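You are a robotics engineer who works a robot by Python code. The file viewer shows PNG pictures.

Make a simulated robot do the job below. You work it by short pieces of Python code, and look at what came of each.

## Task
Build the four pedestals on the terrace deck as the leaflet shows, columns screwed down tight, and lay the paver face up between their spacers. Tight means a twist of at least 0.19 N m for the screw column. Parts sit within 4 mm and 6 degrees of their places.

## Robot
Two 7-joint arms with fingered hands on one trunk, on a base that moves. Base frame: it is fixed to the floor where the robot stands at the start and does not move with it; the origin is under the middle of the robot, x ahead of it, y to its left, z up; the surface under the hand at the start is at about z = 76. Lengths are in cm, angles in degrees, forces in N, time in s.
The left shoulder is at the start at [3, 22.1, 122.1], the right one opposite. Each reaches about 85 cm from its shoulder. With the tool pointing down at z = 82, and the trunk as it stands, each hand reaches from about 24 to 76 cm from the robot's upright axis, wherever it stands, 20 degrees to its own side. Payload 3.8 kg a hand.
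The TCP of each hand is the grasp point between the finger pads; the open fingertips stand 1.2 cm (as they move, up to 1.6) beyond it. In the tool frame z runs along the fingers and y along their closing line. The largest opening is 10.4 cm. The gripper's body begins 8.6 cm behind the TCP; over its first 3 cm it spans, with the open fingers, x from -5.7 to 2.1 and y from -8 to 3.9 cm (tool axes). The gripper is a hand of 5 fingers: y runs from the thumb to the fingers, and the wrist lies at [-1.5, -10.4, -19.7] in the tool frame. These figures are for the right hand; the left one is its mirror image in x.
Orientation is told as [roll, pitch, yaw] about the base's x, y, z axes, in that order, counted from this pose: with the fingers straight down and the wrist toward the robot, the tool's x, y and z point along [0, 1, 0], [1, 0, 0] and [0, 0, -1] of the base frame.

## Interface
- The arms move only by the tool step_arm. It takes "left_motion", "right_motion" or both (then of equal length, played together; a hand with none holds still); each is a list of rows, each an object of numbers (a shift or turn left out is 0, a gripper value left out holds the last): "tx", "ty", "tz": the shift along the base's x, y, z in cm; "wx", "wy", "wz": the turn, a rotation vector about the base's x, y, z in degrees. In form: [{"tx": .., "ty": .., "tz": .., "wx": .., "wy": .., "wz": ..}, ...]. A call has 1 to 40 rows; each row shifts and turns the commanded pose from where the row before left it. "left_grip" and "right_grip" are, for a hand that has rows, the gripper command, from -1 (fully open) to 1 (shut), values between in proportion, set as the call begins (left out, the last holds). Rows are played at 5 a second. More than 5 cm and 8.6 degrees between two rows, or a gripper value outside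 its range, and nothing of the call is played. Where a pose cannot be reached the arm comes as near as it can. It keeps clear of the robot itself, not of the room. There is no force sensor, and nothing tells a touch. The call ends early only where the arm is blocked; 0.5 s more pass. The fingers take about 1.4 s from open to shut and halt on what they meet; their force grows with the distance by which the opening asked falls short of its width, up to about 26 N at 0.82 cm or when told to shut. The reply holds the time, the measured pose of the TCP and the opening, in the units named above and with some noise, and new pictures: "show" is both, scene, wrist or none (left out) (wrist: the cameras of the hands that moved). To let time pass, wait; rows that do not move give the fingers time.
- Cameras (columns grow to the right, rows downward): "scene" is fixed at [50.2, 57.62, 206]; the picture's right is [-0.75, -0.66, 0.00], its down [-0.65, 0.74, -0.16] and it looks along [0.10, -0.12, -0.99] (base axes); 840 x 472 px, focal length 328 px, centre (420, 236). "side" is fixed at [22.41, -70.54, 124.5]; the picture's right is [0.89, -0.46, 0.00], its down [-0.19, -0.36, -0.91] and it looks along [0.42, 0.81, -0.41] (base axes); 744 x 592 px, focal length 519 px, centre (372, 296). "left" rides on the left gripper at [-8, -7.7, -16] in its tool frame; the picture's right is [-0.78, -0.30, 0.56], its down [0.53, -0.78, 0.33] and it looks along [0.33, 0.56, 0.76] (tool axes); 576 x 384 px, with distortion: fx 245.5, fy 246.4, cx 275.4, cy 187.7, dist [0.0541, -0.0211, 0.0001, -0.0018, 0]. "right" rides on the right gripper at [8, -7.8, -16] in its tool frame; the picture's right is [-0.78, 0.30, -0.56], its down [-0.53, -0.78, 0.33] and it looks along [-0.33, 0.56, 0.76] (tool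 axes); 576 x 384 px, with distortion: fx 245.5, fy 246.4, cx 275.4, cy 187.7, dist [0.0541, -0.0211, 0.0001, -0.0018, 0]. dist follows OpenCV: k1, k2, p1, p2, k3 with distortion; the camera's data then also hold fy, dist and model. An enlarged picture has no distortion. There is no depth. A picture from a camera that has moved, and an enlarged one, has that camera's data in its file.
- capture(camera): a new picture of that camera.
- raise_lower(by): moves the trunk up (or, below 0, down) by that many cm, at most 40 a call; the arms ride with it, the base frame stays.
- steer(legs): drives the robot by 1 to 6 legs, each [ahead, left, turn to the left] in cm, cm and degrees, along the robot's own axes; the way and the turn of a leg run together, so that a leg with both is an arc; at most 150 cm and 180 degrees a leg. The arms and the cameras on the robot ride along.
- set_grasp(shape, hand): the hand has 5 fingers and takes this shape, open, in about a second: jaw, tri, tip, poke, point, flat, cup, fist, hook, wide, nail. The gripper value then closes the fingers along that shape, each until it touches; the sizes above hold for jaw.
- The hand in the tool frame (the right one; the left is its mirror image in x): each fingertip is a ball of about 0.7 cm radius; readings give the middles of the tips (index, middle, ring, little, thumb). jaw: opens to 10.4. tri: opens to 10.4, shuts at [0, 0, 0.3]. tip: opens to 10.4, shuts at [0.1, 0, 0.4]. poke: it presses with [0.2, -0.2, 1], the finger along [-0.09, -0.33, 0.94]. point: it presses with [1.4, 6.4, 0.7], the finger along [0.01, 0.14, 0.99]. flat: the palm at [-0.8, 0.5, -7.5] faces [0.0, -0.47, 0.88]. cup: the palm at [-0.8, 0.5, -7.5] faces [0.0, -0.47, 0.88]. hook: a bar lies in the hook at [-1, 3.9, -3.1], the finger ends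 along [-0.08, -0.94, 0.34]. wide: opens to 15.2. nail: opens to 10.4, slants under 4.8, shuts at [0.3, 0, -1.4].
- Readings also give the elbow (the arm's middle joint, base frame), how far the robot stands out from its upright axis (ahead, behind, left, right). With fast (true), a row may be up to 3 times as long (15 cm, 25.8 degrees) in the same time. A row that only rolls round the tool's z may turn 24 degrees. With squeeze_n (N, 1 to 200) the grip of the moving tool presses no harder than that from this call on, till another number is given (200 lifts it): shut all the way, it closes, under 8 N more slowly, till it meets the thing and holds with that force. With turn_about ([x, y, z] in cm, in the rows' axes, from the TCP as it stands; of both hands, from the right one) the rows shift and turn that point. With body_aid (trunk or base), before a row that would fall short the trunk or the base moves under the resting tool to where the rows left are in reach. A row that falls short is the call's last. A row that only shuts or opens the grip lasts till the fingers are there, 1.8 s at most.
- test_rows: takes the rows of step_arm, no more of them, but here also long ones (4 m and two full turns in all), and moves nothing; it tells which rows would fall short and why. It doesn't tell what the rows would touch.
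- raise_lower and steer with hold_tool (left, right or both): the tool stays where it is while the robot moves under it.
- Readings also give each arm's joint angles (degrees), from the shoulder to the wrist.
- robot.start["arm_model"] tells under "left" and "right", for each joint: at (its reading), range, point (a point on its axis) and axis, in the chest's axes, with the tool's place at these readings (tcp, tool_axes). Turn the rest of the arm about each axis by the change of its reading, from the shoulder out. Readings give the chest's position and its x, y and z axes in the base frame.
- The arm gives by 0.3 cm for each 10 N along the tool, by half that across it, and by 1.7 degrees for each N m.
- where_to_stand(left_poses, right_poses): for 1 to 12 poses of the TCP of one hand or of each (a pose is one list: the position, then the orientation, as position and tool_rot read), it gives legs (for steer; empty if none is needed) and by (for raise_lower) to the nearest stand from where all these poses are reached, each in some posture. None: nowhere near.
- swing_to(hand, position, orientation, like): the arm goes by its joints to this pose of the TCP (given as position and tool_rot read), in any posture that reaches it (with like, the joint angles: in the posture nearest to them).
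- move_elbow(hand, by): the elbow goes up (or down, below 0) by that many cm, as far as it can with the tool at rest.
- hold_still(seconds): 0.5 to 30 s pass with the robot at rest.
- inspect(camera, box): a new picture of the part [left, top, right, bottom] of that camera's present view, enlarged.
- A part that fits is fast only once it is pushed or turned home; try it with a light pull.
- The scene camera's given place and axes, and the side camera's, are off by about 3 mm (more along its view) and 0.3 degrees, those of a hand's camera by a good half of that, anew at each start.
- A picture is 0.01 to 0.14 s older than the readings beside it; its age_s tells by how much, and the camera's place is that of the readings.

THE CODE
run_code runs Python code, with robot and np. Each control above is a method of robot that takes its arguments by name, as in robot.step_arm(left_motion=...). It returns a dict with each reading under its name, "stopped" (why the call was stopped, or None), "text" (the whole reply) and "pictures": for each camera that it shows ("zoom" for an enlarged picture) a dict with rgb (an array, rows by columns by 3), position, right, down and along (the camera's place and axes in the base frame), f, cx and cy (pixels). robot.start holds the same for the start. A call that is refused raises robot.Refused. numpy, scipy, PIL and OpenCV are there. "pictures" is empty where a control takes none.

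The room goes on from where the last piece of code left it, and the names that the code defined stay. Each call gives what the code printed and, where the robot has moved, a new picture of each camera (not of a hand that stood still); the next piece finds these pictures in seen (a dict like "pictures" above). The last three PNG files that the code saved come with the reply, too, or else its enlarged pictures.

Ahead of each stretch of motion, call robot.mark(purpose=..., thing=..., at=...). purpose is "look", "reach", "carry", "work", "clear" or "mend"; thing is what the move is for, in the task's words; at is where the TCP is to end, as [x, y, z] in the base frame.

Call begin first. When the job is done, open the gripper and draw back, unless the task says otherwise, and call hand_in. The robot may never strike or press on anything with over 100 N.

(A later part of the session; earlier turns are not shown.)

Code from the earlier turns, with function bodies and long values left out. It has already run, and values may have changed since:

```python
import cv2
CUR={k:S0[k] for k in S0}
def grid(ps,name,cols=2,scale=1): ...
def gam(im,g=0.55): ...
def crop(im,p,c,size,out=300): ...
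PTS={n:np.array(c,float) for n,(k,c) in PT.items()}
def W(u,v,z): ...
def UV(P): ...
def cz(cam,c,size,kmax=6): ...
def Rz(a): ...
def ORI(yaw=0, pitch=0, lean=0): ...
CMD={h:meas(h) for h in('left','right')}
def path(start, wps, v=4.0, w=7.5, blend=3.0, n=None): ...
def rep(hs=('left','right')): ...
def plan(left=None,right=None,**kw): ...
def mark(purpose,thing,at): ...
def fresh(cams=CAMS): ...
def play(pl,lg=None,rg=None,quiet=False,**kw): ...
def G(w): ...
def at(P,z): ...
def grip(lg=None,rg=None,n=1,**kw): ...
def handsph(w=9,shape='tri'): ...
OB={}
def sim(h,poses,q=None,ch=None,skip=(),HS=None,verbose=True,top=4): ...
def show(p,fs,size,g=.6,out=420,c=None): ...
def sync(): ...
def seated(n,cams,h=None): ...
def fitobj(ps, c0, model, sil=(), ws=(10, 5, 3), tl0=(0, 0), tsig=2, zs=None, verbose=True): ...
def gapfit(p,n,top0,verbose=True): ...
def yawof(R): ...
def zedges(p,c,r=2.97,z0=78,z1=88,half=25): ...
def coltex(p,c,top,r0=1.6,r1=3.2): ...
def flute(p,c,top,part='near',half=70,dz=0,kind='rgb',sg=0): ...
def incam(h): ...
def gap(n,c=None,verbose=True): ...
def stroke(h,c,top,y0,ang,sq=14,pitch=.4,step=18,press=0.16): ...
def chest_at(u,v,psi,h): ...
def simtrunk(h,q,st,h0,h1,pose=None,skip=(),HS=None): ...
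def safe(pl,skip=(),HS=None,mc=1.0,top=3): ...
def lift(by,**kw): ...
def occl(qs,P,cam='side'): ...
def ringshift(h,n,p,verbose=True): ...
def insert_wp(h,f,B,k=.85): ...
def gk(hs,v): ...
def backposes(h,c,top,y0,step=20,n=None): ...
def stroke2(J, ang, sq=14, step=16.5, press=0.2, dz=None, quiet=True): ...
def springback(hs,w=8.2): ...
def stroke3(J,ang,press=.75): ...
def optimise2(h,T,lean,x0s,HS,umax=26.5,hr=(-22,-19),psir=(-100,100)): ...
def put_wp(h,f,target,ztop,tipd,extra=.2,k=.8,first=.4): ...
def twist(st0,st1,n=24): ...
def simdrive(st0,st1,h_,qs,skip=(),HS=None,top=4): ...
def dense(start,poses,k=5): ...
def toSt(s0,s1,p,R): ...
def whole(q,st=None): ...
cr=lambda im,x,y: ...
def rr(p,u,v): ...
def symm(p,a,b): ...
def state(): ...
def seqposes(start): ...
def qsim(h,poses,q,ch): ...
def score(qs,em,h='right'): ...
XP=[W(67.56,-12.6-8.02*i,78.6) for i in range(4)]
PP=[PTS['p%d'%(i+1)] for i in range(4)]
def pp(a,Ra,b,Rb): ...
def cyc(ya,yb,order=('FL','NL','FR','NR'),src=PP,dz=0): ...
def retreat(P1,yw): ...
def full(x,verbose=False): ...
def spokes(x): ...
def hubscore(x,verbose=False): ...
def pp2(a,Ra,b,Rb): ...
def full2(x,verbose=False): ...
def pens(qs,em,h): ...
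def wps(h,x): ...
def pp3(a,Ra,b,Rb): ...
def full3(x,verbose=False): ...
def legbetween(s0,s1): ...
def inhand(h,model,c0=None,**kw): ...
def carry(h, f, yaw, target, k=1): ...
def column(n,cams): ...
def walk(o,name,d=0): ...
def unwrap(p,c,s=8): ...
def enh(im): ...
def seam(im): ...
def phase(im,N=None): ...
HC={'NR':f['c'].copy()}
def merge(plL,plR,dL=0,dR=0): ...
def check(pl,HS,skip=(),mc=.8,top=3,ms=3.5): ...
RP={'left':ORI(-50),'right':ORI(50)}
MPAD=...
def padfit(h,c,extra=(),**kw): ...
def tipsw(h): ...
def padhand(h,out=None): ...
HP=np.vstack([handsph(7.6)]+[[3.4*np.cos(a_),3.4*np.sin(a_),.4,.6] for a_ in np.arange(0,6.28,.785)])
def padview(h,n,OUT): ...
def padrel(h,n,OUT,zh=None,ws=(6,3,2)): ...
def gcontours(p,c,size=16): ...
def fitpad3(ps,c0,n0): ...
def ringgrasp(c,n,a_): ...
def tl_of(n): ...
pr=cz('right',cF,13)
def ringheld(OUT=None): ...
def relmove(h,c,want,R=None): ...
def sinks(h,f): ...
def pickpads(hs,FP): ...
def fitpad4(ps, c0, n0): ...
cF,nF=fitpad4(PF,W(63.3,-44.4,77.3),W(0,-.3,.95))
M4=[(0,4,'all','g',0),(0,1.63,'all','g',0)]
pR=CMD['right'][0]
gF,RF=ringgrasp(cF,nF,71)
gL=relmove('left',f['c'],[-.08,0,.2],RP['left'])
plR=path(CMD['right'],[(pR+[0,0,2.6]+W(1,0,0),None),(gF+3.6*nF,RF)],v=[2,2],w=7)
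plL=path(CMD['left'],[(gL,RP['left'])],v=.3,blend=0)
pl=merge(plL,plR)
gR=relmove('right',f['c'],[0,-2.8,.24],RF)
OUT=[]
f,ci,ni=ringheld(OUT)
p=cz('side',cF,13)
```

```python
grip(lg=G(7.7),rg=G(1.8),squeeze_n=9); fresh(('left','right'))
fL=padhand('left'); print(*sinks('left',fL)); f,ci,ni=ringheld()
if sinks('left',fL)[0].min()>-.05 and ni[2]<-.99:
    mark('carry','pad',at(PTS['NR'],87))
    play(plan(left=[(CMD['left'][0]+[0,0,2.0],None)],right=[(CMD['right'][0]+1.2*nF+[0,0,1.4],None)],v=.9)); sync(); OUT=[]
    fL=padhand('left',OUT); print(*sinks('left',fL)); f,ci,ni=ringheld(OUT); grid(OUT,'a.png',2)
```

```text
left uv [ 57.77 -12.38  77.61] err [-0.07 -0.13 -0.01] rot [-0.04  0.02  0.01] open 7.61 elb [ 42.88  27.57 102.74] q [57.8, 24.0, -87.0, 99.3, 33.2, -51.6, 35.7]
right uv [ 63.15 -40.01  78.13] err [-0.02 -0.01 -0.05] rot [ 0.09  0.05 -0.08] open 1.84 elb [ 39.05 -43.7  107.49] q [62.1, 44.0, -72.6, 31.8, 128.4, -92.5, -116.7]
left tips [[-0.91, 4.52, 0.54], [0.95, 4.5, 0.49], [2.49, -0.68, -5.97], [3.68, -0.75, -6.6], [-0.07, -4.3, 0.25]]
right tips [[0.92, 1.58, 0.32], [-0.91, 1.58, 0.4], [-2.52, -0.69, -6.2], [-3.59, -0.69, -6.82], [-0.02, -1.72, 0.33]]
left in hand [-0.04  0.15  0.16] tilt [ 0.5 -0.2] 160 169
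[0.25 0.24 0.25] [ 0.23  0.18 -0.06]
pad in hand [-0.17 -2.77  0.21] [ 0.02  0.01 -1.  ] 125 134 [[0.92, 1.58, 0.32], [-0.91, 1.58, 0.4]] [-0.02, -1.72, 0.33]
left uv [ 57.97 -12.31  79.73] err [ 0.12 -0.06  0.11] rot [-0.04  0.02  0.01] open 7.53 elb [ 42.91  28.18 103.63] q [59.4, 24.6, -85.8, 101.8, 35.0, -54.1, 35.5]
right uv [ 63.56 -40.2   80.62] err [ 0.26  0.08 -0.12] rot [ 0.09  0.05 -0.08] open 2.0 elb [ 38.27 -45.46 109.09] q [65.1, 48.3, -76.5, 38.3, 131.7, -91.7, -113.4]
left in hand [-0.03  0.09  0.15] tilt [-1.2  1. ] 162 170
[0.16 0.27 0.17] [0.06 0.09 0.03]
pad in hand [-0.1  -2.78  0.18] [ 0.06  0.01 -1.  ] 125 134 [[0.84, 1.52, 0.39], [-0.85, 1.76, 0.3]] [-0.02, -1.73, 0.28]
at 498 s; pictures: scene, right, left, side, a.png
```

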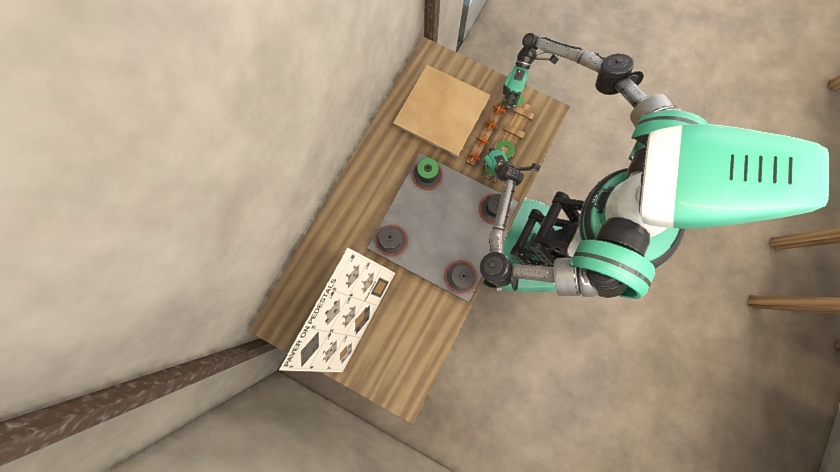

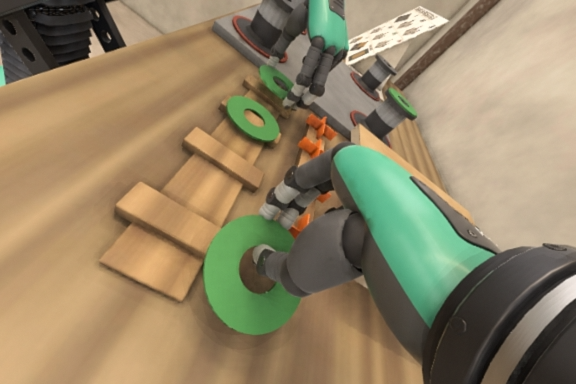

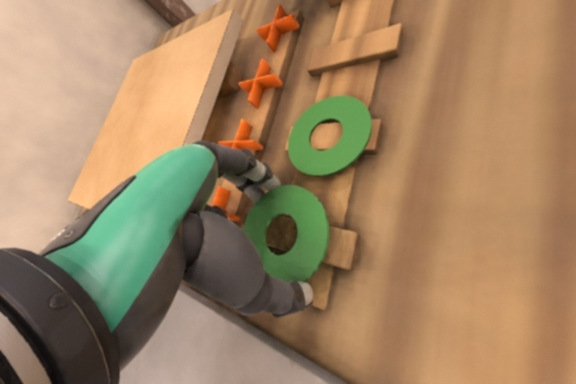

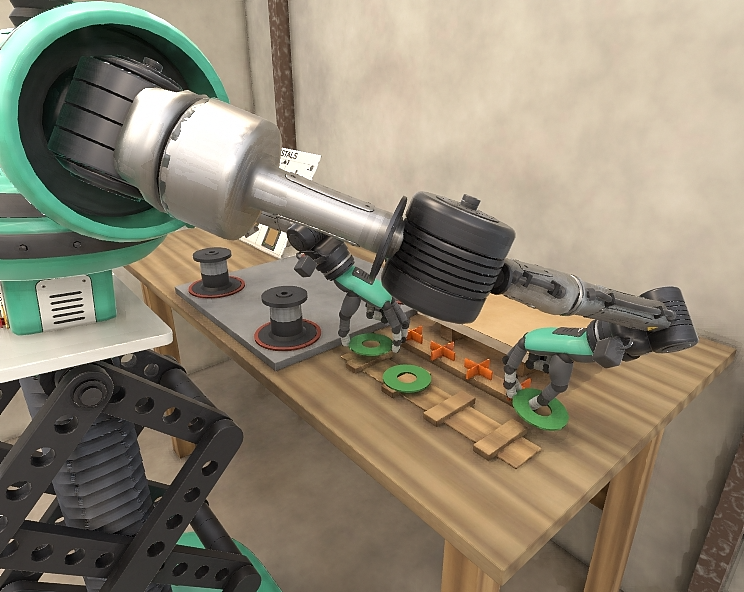

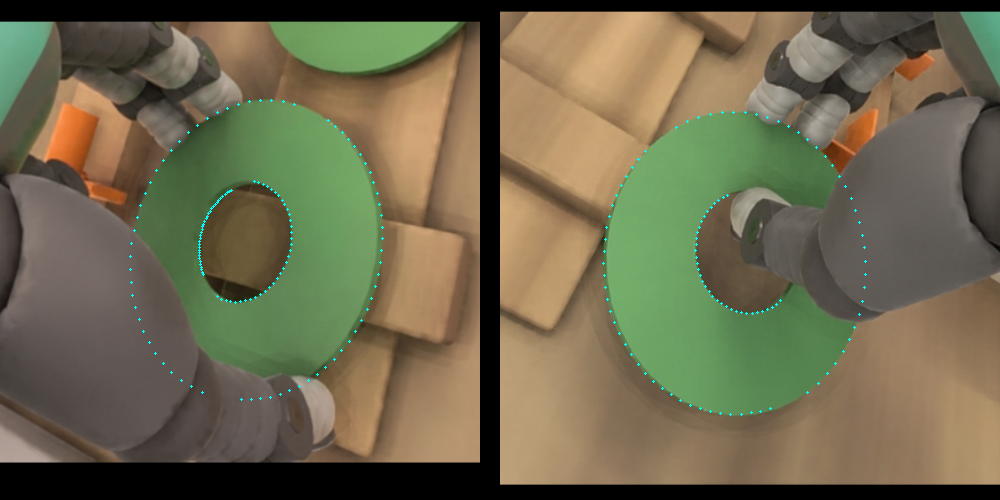

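```python
import inspect as _i
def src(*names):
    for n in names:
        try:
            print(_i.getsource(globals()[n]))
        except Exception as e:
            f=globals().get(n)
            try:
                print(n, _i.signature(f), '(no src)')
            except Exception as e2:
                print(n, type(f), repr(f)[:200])
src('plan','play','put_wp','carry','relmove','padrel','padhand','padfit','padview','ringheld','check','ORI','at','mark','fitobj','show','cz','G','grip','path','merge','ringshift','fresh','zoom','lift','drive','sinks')
print(OB.keys()); print(HC); print(PP); print(XP)
```

```text
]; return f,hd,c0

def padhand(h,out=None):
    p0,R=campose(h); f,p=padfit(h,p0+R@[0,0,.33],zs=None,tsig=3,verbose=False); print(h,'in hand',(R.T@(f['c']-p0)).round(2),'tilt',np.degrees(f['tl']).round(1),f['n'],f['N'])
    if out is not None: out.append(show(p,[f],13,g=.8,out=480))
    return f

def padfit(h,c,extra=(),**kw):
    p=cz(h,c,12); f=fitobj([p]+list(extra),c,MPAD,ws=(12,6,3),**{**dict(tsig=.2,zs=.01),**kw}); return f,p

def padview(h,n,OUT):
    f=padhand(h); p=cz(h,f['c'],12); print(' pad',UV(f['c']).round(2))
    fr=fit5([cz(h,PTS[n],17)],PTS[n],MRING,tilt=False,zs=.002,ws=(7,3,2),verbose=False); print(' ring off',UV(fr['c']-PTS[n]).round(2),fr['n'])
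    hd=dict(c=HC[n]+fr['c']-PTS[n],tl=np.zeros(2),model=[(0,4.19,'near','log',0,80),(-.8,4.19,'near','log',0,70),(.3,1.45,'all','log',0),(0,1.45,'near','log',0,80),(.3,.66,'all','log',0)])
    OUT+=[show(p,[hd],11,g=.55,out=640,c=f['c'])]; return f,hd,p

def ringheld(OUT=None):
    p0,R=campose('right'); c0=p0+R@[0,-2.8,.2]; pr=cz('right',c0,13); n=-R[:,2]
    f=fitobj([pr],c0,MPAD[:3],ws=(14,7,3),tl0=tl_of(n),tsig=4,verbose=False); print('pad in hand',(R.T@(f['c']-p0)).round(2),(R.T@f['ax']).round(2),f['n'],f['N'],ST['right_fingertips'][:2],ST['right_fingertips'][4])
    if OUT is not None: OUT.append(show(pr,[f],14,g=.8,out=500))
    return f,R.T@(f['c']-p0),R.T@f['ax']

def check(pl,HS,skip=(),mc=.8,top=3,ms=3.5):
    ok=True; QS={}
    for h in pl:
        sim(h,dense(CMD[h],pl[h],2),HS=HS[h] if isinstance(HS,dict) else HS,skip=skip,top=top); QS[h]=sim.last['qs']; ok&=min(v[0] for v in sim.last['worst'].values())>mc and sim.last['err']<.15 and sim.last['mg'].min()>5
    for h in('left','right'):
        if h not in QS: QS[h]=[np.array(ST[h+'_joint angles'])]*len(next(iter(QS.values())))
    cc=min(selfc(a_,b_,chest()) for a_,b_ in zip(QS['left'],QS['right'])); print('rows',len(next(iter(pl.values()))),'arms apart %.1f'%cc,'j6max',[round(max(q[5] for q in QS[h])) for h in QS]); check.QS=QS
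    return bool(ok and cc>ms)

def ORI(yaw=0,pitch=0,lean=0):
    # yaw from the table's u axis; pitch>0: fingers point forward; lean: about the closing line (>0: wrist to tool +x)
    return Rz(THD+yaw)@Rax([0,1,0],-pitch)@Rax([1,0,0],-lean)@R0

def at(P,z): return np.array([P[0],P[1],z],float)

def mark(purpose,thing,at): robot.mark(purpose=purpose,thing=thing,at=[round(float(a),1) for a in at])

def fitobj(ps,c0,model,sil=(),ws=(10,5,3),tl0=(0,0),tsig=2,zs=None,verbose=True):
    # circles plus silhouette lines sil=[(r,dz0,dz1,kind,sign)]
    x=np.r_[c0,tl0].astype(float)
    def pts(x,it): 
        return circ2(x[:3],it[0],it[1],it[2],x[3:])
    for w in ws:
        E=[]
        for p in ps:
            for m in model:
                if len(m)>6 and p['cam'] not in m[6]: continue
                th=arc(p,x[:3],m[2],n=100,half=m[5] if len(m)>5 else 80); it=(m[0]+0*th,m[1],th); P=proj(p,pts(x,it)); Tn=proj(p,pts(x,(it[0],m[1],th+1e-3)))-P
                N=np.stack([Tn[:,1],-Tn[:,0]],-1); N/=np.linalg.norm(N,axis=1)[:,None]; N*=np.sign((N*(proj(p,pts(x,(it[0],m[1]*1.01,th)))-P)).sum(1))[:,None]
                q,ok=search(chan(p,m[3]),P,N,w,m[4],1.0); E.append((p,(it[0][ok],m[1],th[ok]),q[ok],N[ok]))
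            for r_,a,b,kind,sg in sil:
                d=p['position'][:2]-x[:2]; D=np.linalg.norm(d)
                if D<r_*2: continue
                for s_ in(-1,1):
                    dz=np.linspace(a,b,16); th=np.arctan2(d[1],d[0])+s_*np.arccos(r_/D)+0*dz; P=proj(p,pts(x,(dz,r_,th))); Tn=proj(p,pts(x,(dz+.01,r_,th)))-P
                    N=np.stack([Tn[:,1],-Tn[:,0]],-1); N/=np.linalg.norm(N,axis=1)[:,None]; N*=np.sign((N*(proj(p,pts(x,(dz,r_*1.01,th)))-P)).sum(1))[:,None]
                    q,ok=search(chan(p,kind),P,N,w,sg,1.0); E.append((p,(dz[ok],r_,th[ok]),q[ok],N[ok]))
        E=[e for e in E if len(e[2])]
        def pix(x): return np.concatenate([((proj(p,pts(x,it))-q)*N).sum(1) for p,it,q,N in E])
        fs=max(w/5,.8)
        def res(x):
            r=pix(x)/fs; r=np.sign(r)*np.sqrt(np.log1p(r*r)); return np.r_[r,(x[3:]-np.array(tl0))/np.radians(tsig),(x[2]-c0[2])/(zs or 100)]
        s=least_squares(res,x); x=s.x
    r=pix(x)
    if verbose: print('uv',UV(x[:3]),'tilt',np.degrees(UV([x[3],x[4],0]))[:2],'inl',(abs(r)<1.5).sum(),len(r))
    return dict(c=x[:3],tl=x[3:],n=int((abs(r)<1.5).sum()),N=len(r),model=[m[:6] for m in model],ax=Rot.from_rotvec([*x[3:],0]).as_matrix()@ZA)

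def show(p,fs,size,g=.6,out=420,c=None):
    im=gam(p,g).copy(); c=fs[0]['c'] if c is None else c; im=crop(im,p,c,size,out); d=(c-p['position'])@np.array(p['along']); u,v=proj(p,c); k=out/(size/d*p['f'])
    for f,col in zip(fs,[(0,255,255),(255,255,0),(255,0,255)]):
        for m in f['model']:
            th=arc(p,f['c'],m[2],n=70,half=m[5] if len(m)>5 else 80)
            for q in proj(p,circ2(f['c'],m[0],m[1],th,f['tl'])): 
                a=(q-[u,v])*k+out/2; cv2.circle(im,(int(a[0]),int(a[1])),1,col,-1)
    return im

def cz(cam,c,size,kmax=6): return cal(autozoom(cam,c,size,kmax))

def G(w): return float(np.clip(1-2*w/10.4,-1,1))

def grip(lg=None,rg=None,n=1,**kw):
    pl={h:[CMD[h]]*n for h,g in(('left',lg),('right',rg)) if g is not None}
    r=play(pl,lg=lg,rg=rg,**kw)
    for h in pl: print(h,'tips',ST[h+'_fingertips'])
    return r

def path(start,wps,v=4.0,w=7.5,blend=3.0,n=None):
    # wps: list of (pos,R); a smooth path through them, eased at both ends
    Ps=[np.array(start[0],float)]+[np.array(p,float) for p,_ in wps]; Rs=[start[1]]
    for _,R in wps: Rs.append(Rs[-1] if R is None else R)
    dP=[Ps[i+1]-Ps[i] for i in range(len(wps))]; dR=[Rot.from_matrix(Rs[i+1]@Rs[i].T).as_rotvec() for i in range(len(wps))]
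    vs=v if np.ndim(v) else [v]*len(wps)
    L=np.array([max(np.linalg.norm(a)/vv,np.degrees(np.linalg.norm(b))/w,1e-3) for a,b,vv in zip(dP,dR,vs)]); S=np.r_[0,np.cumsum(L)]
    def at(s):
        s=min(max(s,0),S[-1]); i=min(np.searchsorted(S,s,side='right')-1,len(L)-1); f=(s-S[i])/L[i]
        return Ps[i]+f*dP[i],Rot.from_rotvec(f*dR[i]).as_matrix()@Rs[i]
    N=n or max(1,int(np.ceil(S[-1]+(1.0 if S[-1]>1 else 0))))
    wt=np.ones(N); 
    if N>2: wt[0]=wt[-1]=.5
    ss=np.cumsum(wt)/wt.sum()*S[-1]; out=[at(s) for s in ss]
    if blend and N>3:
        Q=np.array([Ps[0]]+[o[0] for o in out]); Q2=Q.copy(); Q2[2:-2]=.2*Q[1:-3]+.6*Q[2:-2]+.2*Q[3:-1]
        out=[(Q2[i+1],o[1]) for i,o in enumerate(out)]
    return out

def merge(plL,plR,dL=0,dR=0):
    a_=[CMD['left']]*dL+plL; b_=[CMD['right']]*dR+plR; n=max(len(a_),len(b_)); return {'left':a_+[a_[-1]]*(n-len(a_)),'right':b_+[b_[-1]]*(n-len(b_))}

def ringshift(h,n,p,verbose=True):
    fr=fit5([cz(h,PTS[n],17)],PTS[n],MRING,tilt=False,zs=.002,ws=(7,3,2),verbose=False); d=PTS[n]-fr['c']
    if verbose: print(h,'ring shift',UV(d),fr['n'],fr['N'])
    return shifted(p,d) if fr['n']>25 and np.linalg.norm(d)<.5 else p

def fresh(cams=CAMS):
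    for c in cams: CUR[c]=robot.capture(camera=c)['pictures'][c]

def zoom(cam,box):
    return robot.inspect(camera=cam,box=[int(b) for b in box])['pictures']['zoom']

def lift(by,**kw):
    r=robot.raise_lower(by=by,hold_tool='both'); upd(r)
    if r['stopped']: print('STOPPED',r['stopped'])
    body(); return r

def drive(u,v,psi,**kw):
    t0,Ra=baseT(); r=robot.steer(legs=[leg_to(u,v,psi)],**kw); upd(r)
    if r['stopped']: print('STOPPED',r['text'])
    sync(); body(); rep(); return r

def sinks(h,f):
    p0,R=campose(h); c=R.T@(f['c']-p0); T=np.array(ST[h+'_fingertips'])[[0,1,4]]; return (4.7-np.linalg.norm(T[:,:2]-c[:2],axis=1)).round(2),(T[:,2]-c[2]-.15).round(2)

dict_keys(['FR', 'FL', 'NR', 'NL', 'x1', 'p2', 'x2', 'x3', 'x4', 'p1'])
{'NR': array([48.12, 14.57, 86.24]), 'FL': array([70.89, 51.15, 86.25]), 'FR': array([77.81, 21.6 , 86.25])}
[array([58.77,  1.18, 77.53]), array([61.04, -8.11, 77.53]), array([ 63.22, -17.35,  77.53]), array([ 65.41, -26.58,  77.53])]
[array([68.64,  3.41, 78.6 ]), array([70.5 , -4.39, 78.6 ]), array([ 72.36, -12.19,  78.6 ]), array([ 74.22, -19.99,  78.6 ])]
at 498 s; pictures: none, as the robot has not moved
```

```python
fresh(); OUT=[]
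fL=padhand('left',OUT); fR,ci,ni=ringheld(OUT)
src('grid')
from PIL import Image
Image.fromarray(CUR['scene']['rgb']).save('a.png'); Image.fromarray(CUR['side']['rgb']).save('b.png')
Image.fromarray(np.hstack([cv2.resize(o,(500,500)) for o in OUT])).save('c.png'); rep()
```

```text
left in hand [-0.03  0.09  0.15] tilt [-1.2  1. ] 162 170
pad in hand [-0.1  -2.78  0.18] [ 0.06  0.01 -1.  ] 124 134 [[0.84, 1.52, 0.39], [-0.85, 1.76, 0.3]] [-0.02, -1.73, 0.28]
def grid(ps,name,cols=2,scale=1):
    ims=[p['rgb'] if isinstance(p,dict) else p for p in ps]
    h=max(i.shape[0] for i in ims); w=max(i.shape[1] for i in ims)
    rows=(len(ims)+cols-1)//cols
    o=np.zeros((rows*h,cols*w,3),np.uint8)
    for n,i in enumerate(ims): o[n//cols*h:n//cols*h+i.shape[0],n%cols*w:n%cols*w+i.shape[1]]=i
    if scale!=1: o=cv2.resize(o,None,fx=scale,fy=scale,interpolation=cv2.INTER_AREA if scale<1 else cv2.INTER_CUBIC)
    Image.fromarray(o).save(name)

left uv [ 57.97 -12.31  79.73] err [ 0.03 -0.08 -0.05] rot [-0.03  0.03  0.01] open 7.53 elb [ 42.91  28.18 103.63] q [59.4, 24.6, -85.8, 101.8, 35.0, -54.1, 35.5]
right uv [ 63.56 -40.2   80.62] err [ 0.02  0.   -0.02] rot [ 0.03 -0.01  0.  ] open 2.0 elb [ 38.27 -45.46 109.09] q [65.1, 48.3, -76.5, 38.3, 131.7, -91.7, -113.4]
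at 498 s; pictures: a.png, b.png, c.png
```

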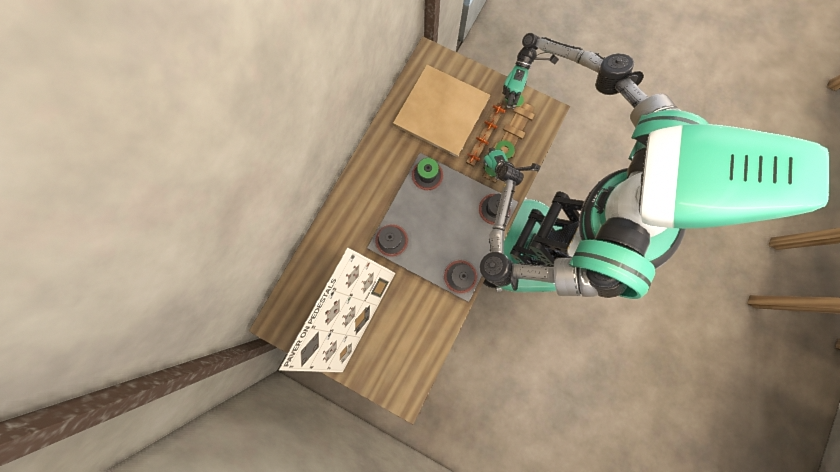

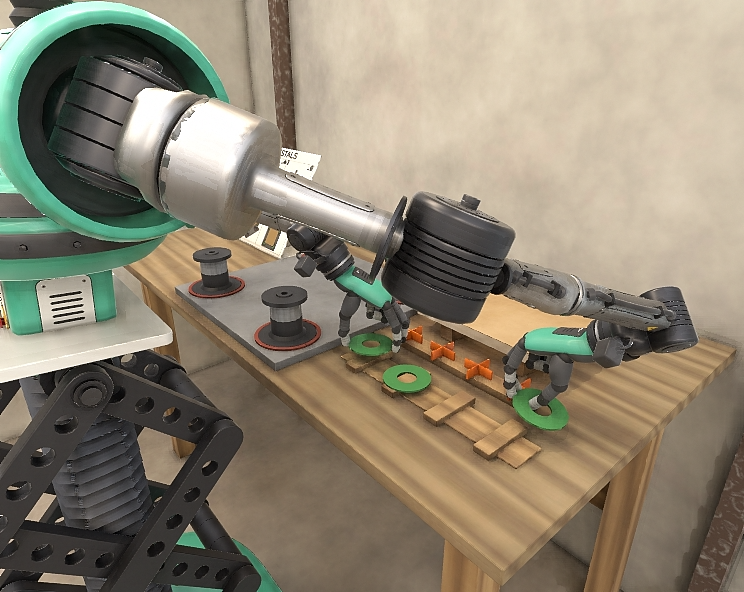

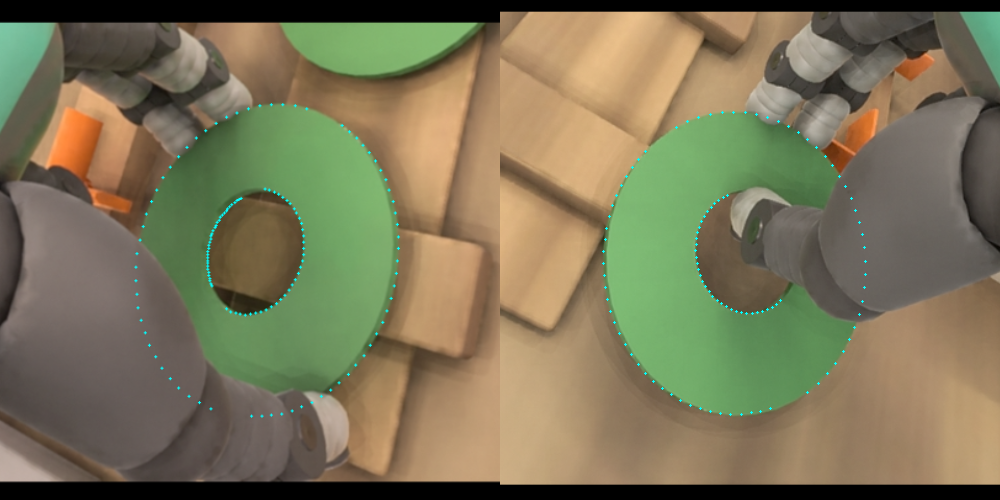

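```python
OB.pop('p1',None)
pL,RL=carry('left',fL,-20,at(HC['FL'],87.8)); 
print('left end',UV(pL),yawof(RL))
for yaw in (45,55,65):
    pR,RR=carry('right',fR,yaw,at(HC['NR'],88.3))
    wl=[(CMD['left'][0]+[0,0,4],None),(W(64,0,90.5),ORI(-40)),(pL+W(-2,-4,3)-W(0,0,0),RL),(pL,RL)]
    wr=[(CMD['right'][0]+[0,0,3],None),(W(61,-26,88.5),Rz((yawof(CMD['right'][1])-yaw)*.5)@RR),(W(57,-6,91),RR),(pR+[0,0,2],RR),(pR,RR)]
    pl=merge(path(CMD['left'],wl,v=[2,3.2,3.2,1.6],w=6),path(CMD['right'],wr,v=[2,3,3,2.4,1.2],w=6),0,2)
    print(yaw,UV(pR),check(pl,HP,mc=.3))
```

```text
left end [80.81 33.32 87.9 ] -20.00677149936507
left err 0.0 q [ 69.  54. -68.  65.  82. -47. -13.] margin 31 j4 el [ 39.  41. 112.] [('FL', (0.2, 46, 47)), ('p2', (2.7, 33, 0)), ('x1', (2.9, 49, 0))]
right err 0.0 q [ 72.  29. -90. 121.  40. -63.  53.] margin 19 j4 el [ 44. -37. 109.] [('x4', (0.4, 50, 3)), ('NR', (0.7, 50, 47)), ('paver', (4.5, 44, 3))]
rows 24 arms apart 15.6 j6max [-47, -45]
45 [52.1   5.02 88.5 ] False
left err 0.0 q [ 69.  54. -68.  65.  82. -47. -13.] margin 31 j4 el [ 39.  41. 112.] [('FL', (0.2, 46, 47)), ('p2', (2.7, 33, 0)), ('x1', (2.9, 49, 0))]
right err 0.0 q [ 73.  30. -90. 119.  47. -57.  41.] margin 22 j4 el [ 44. -38. 109.] [('x4', (0.4, 50, 3)), ('NR', (0.7, 50, 47)), ('paver', (4.5, 44, 3))]
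rows 24 arms apart 15.6 j6max [-47, -46]
55 [51.72  5.32 88.5 ] False
left err 0.0 q [ 69.  54. -68.  65.  82. -47. -13.] margin 31 j4 el [ 39.  41. 112.] [('FL', (0.2, 46, 47)), ('p2', (2.7, 33, 0)), ('x1', (2.9, 49, 0))]
right err 0.0 q [ 75.  30. -91. 117.  56. -52.  27.] margin 22 j6 el [ 44. -38. 110.] [('x4', (0.4, 50, 3)), ('NR', (0.7, 50, 47)), ('paver', (4.5, 44, 3))]
rows 24 arms apart 15.6 j6max [-47, -48]
65 [51.3   5.56 88.5 ] False
at 498 s; pictures: none, as the robot has not moved
```

```python
yaw=52; pR,RR=carry('right',fR,yaw,at(HC['NR'],88.2))
wl=[(CMD['left'][0]+[0,0,4],None),(W(64,0,90.5),ORI(-40)),(pL+W(-2,-4,2.5)-W(0,0,0),RL),(pL,RL)]
wr=[(CMD['right'][0]+[0,0,3],None),(W(61,-26,88.5),Rz((yawof(CMD['right'][1])-yaw)*.5)@RR),(W(57,-6,91),RR),(pR+[0,0,2],RR),(pR,RR)]
pl=merge(path(CMD['left'],wl,v=[2,3.,3.,1.6],w=6),path(CMD['right'],wr,v=[2,3,3,2.4,1.2],w=6),0,2)
check(pl,HP,mc=.1)
mark('carry','green pads',pL)
play(pl); fresh(); OUT=[]
fL,hdL,c0L=padrel('left','FL',OUT)
fR,ci,ni=ringheld(OUT); print('R pad',UV(fR['c']),np.degrees(fR['tl']))
grid(OUT,'a.png')
```

```text
left err 0.0 q [ 69.  54. -68.  65.  82. -47. -13.] margin 31 j4 el [ 39.  41. 112.] [('FL', (0.2, 46, 47)), ('p2', (2.7, 33, 0)), ('x1', (2.9, 49, 0))]
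right err 0.0 q [ 73.  30. -90. 120.  45. -58.  45.] margin 21 j4 el [ 44. -38. 109.] [('x4', (0.4, 50, 3)), ('NR', (0.6, 50, 47)), ('paver', (4.5, 44, 3))]
rows 24 arms apart 15.6 j6max [-47, -46]
left uv [80.72 33.57 87.76] err [-0.09  0.25 -0.14] rot [0.08 0.28 0.3 ] open 7.52 elb [ 38.42  40.43 111.85] q [68.7, 53.9, -67.6, 65.3, 81.7, -47.3, -12.8]
right uv [51.57  5.36 88.49] err [-0.27  0.12  0.09] rot [-0.05 -0.15  0.02] open 1.55 elb [ 44.37 -37.6  108.06] q [71.1, 29.7, -88.9, 120.2, 44.0, -59.8, 44.0]
left in hand [0.02 0.1  0.21] tilt [-10.6   2.6] 165 172
 pad [80.89 33.6  87.68] head prior [80.83 33.34 86.25] head fit [80.79 33.35 86.25] 126 143 pad-head [0.09 0.24 1.43]
pad in hand [-0.22 -2.94  1.8 ] [ 0.08 -0.03 -1.  ] 137 138 [[0.84, 1.52, 0.39], [-0.87, 1.6, 0.46]] [-0.07, -1.67, 0.28]
R pad [49.88  3.05 86.53] [ 1.72 -1.78]
at 503 s; pictures: scene, right, left, side, a.png
```

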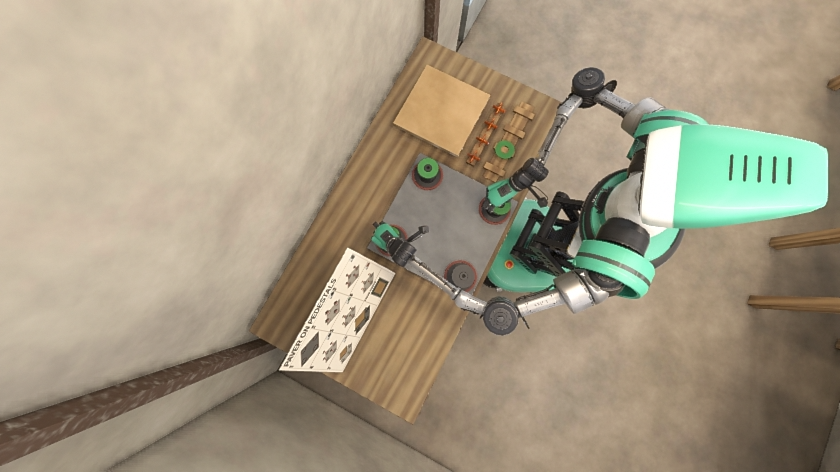

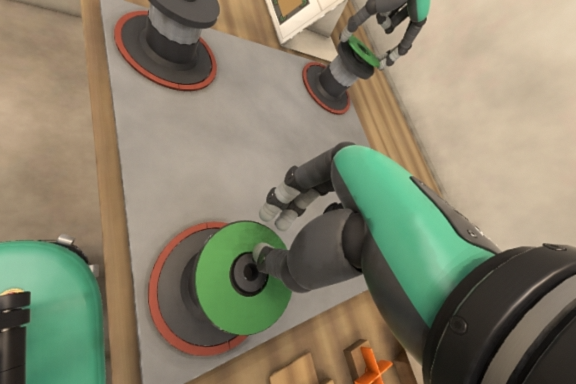

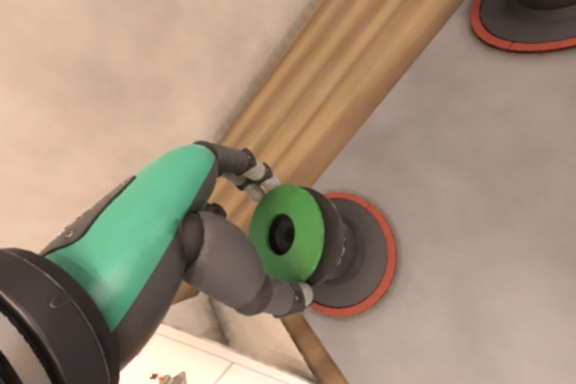

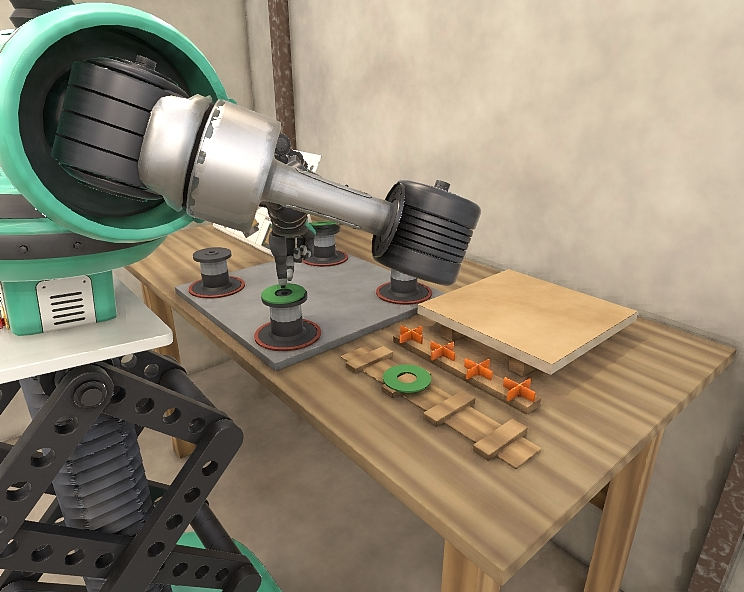

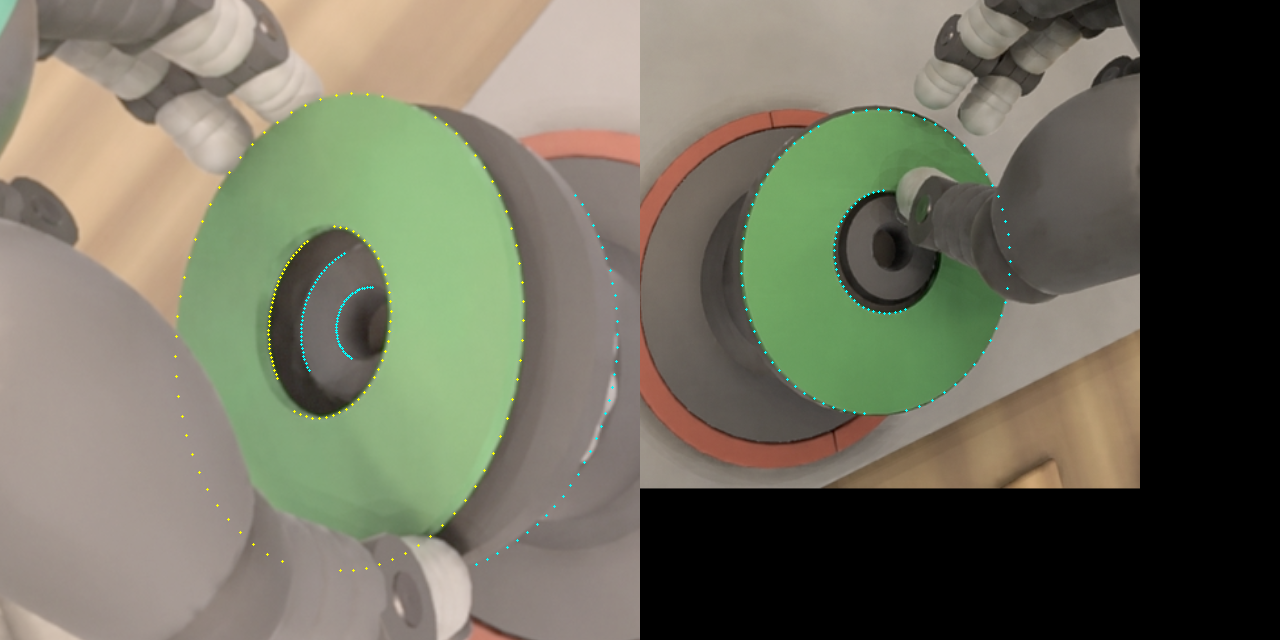

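```python
OUT=[]
ps=cz('side',at(HC['NR'],86.5),12); pr=cz('right',at(HC['NR'],86.5),12)
pr2=ringshift('right','NR',pr)
f=fitobj([ps,pr2],at(HC['NR'],86.55),MPAD[:3],ws=(12,6,3),tsig=4)
fs=fitobj([ps],at(HC['NR'],86.55),MPAD[:3],ws=(8,5,3),tsig=4,zs=.01)
OUT=[crop(gam(ps,.7),ps,f['c'],11,700),crop(gam(pr,.6),pr,f['c']+W(-.3,0,0)-W(0,0,0),9,700),show(ps,[f],11,out=700),show(pr2,[f],9,out=700)]
grid(OUT,'a.png'); print(UV(HC['NR']))
```

```text
right ring shift [ 0.16 -0.12  0.  ] 61 80
uv [49.97  2.95 86.73] tilt [ 0.85 -2.41] inl 262 283
uv [50.17  3.31 86.55] tilt [ 1.03 -2.57] inl 145 145
[50.19  3.01 86.24]
at 503 s; pictures: a.png
```

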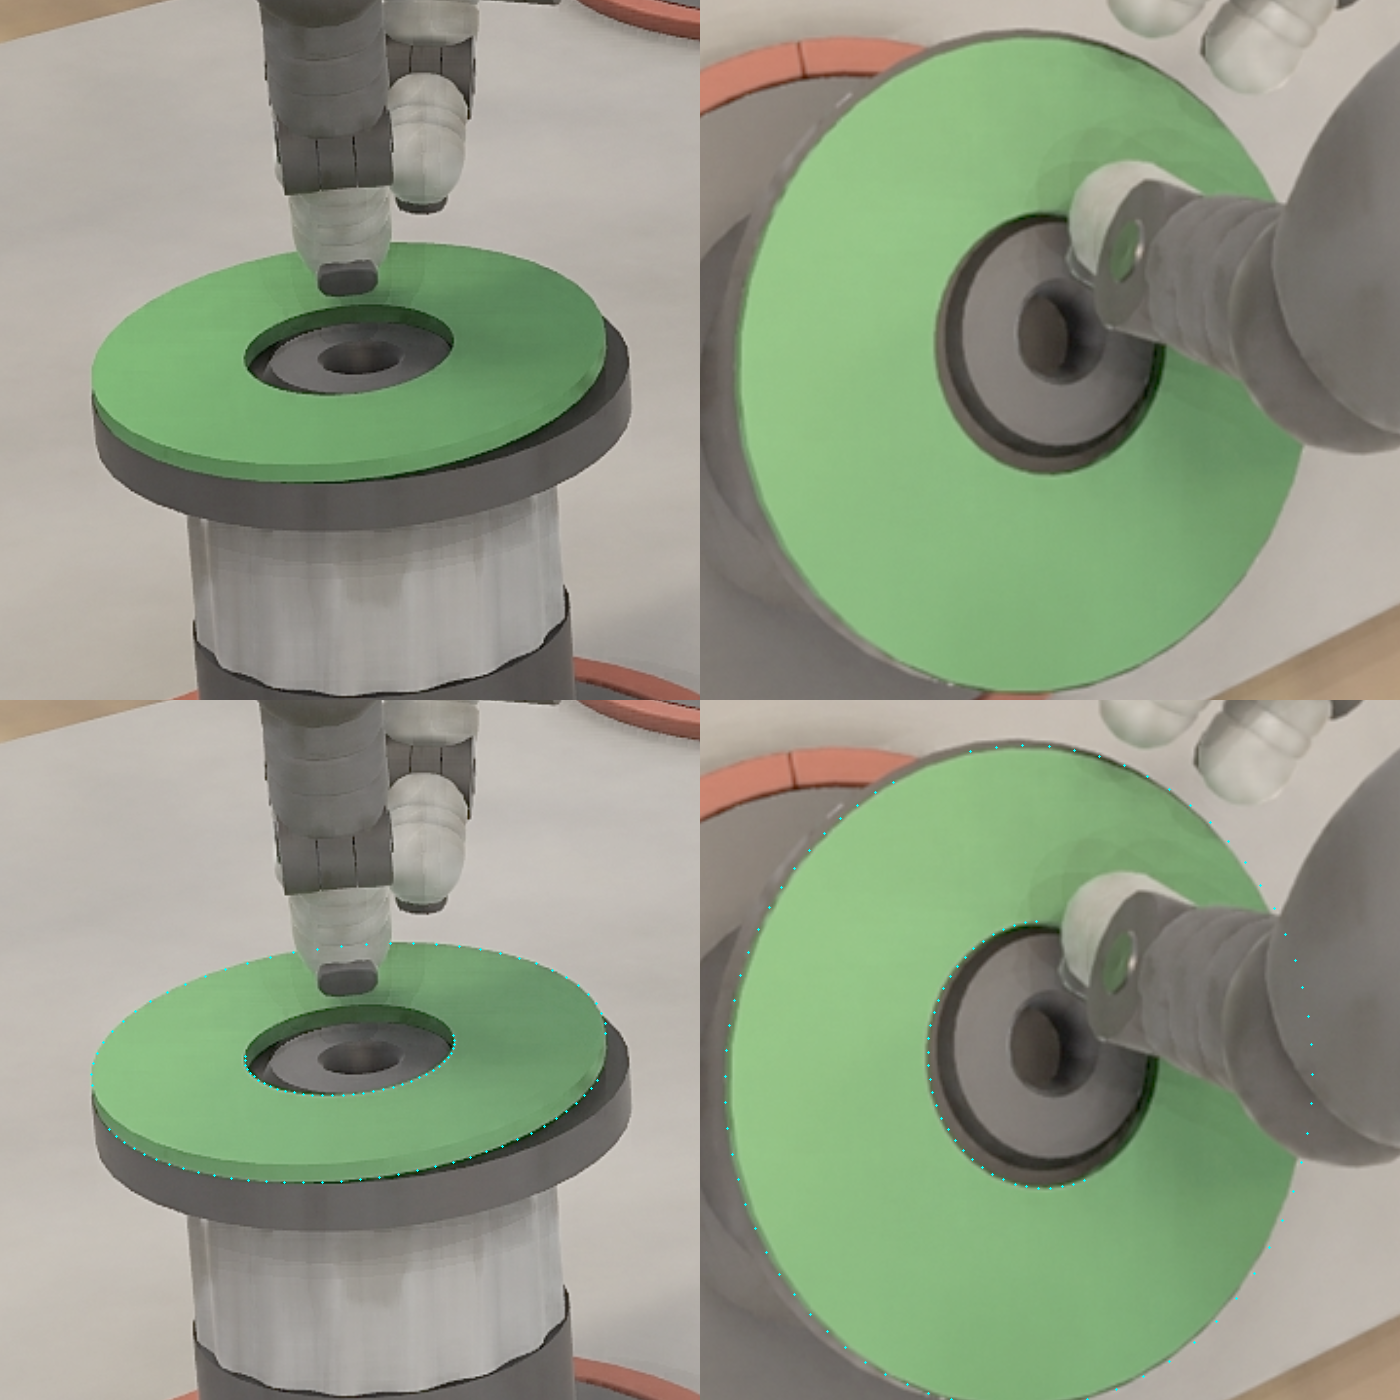

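```python
fNR=f
tgt=(c0L+hdL['c'])/2
wl=put_wp('left',fL,tgt,86.98,.3,extra=0,k=.6)
d15=W(np.cos(np.radians(17)),np.sin(np.radians(17)),0)-W(0,0,0)
Rn=ORI(35); th_tool=np.array([0,-5.65,.2])
pT=at(HC['NR'],86.8)-5.35*d15
pn=pT-Rn@th_tool
wr=[(pn+[0,0,1.5],Rn),(pn,Rn)]
plL=path(CMD['left'],wl,v=.45,w=2.5,blend=0); plR=path(CMD['right'],wr,v=[1.2,.7],w=4,blend=0)
print(len(plL),len(plR),UV(pn),UV(CMD['right'][0]))
pl=merge(plL,plR)
check(pl,{'left':HP,'right':handsph(9.7,'tri')},mc=-1)
```

```text
5 8 [49.7   4.69 87.  ] [51.84  5.24 88.4 ]
left err 0.0 q [ 68.  55. -70.  71.  72. -44.  -5.] margin 63 j4 el [ 38.  41. 112.] [('FL', (-0.9, 46, 15)), ('leaf', (5.8, 45, 0)), ('wedge', (11.1, 19, 0))]
right err 0.0 q [ 67.  25. -91. 124.  28. -77.  66.] margin 18 j4 el [ 44. -35. 106.] [('NR', (0.4, 29, 15)), ('deck', (12.8, 27, 15)), ('table', (15.0, 27, 15))]
rows 8 arms apart 20.9 j6max [-44, -60]
at 503 s; pictures: none, as the robot has not moved
```

```python
mark('carry','green pad',wl[-1][0])
play(pl,rg=G(9.7)); fresh(); OUT=[]
fL,hdL,c0L=padrel('left','FL',OUT)
ps=cz('side',at(HC['NR'],86.5),14); OUT.append(crop(gam(ps,.7),ps,at(HC['NR'],86.5),14,640))
ps=cz('side',at(HC['FL'],86.5),14); OUT.append(crop(gam(ps,.7),ps,at(HC['FL'],86.5),14,640))
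ps=cz('right',at(HC['NR'],86.5),14); OUT.append(crop(gam(ps,.7),ps,at(HC['NR'],86.5),14,640))
print('thumb',UV(tipsw('right')[4]),UV(pT))
grid(OUT,'a.png')
```

```text
left uv [80.7  33.2  87.11] err [-0.03  0.13 -0.06] rot [0.04 0.12 0.28] open 7.47 elb [ 38.08  41.09 111.85] q [68.0, 55.1, -70.3, 71.0, 71.3, -43.7, -4.8]
right uv [49.54  4.72 87.14] err [-0.16  0.03  0.14] rot [-0.23  0.33  0.19] open 9.62 elb [ 44.03 -35.27 106.45] q [67.0, 25.2, -91.6, 124.4, 28.1, -76.7, 65.7]
left in hand [0.02 0.07 0.2 ] tilt [-4.4  1. ] 169 172
 pad [80.76 33.17 86.84] head prior [80.69 33.29 86.25] head fit [80.62 33.23 86.25] 104 147 pad-head [ 0.14 -0.06  0.59]
thumb [44.83  1.51 87.  ] [45.07  1.45 86.8 ]
at 505 s; pictures: scene, right, left, side, a.png
```

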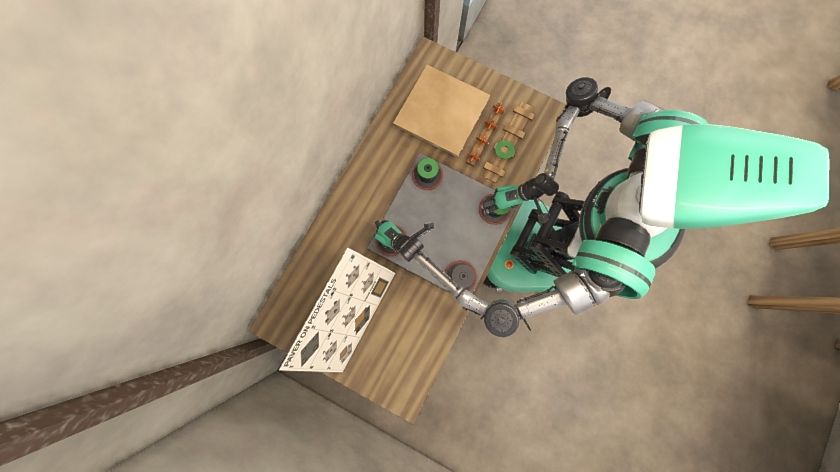

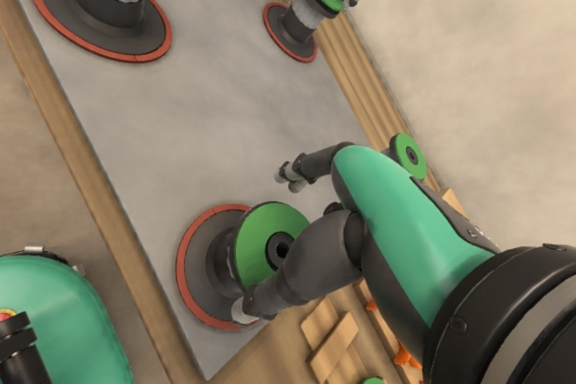

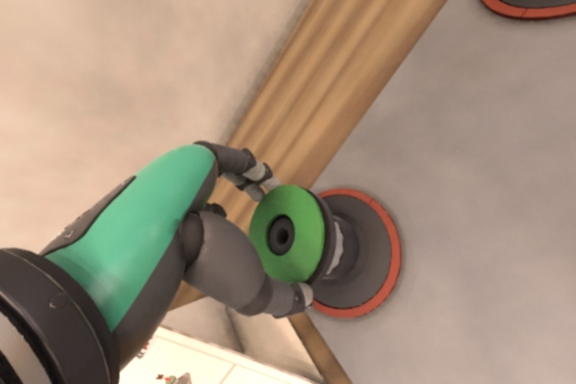

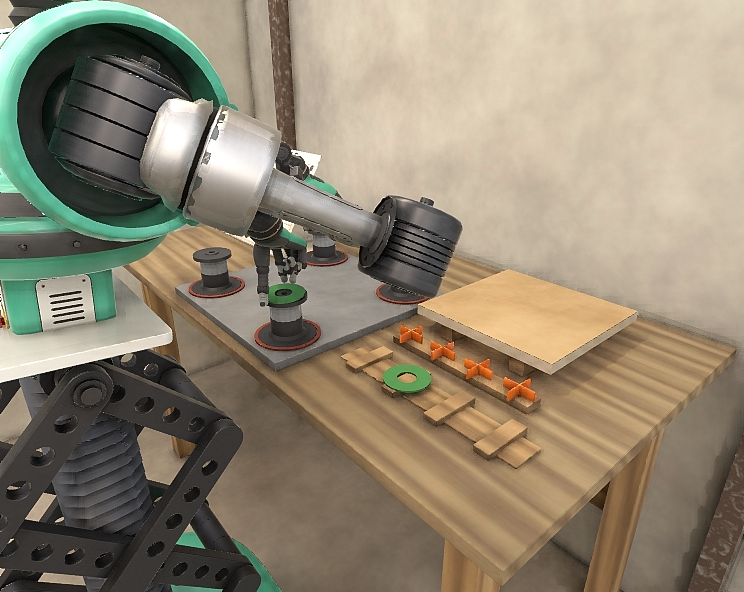

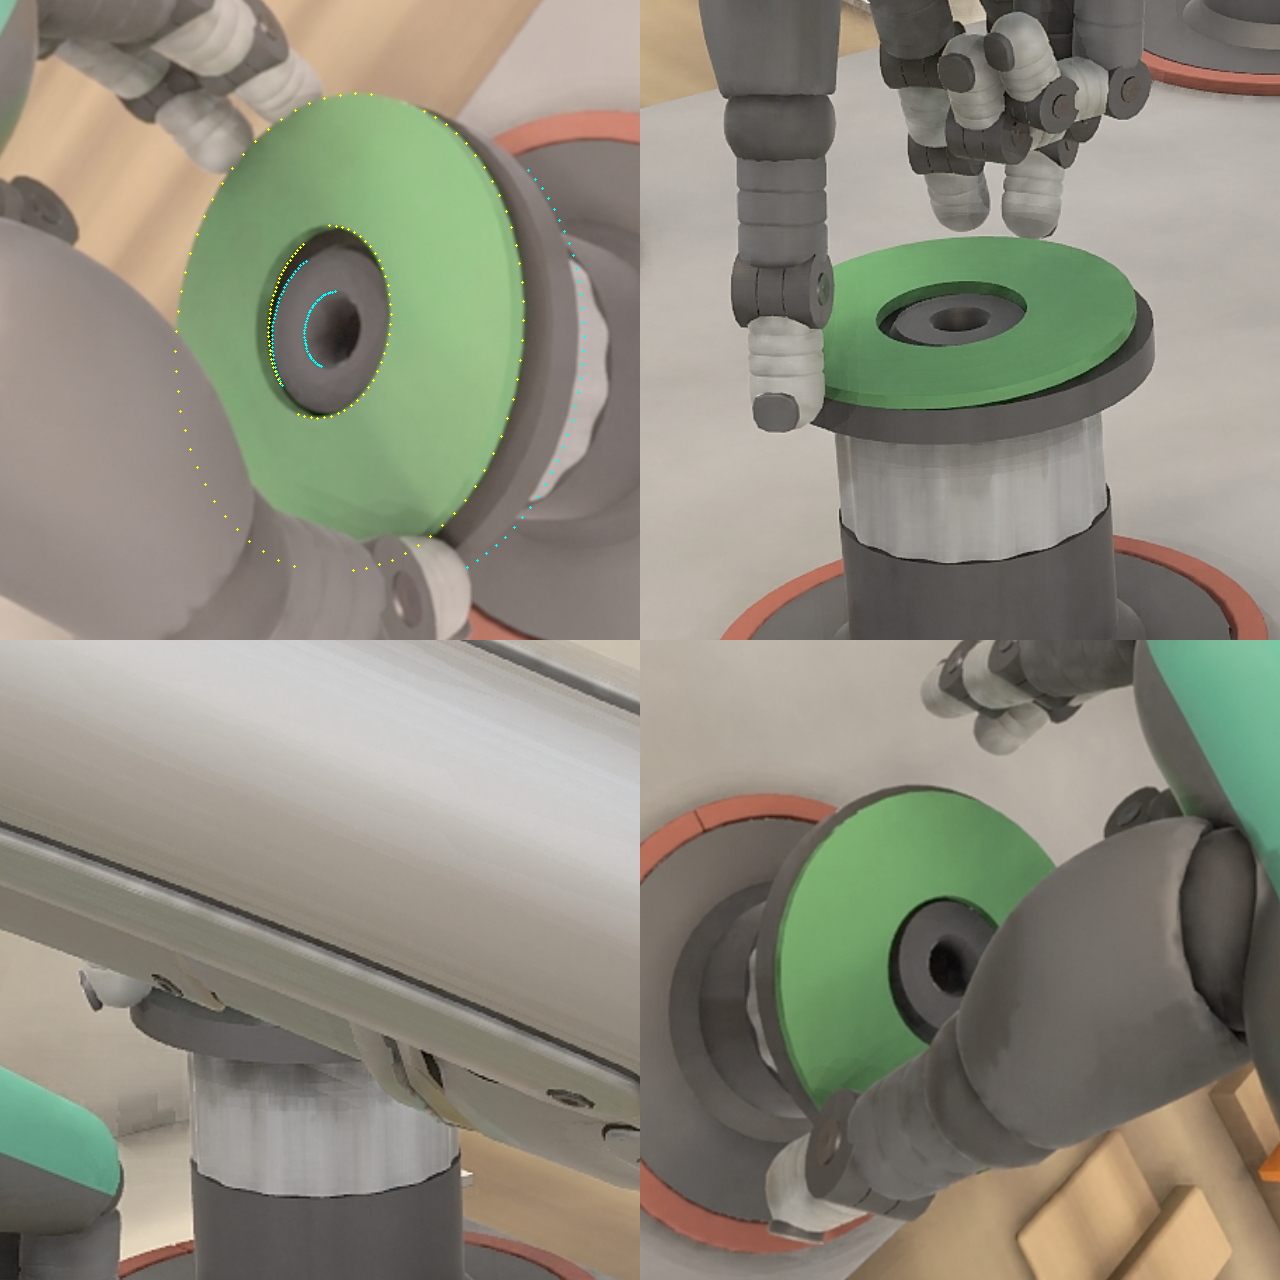

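```python
tgt=(c0L*2+hdL['c'])/3
wl=put_wp('left',fL,tgt,86.55,.3,extra=0.05,k=.7,first=.05)
p0=CMD['right'][0]
wr=[(p0+.35*d15-[0,0,.2],None),(p0+.8*d15-[0,0,.2],None)]
pl=merge(path(CMD['left'],wl,v=.2,w=2,blend=0),path(CMD['right'],wr,v=.3,blend=0))
mark('work','green pads',wr[-1][0])
play(pl); fresh(); OUT=[]
fL=padhand('left',OUT); print(UV(fL['c']))
ps=cz('side',at(HC['NR'],86.5),14); OUT.append(crop(gam(ps,.7),ps,at(HC['NR'],86.5),14,640))
pr=cz('right',at(HC['NR'],86.5),14); OUT.append(crop(gam(pr,.7),pr,at(HC['NR'],86.5),14,640))
f=fitobj([ps,ringshift('right','NR',pr)],at(HC['NR'],86.6),MPAD[:3],ws=(12,6,3),tsig=4)
print('thumb',UV(tipsw('right')[4]))
grid(OUT,'a.png')
```

```text
left uv [80.7  33.16 86.87] err [ 0.06 -0.    0.04] rot [0.17 0.01 0.35] open 7.46 elb [ 37.75  41.33 111.7 ] q [67.7, 55.8, -71.3, 73.6, 65.5, -42.8, -0.8]
right uv [50.33  4.91 86.9 ] err [-0.13 -0.01  0.1 ] rot [-0.17  0.25  0.19] open 9.52 elb [ 43.62 -34.88 106.32] q [67.0, 24.8, -91.3, 122.8, 28.5, -75.8, 64.8]
left in hand [0.13 0.09 0.26] tilt [ 3.4 -2.4] 142 157
[80.86 33.33 86.68]
right ring shift [ 0.15 -0.08 -0.  ] 56 78
uv [50.19  3.01 86.56] tilt [-0.04  0.24] inl 223 225
thumb [45.63  1.71 86.75]
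at 507 s; pictures: scene, right, left, side, a.png
```

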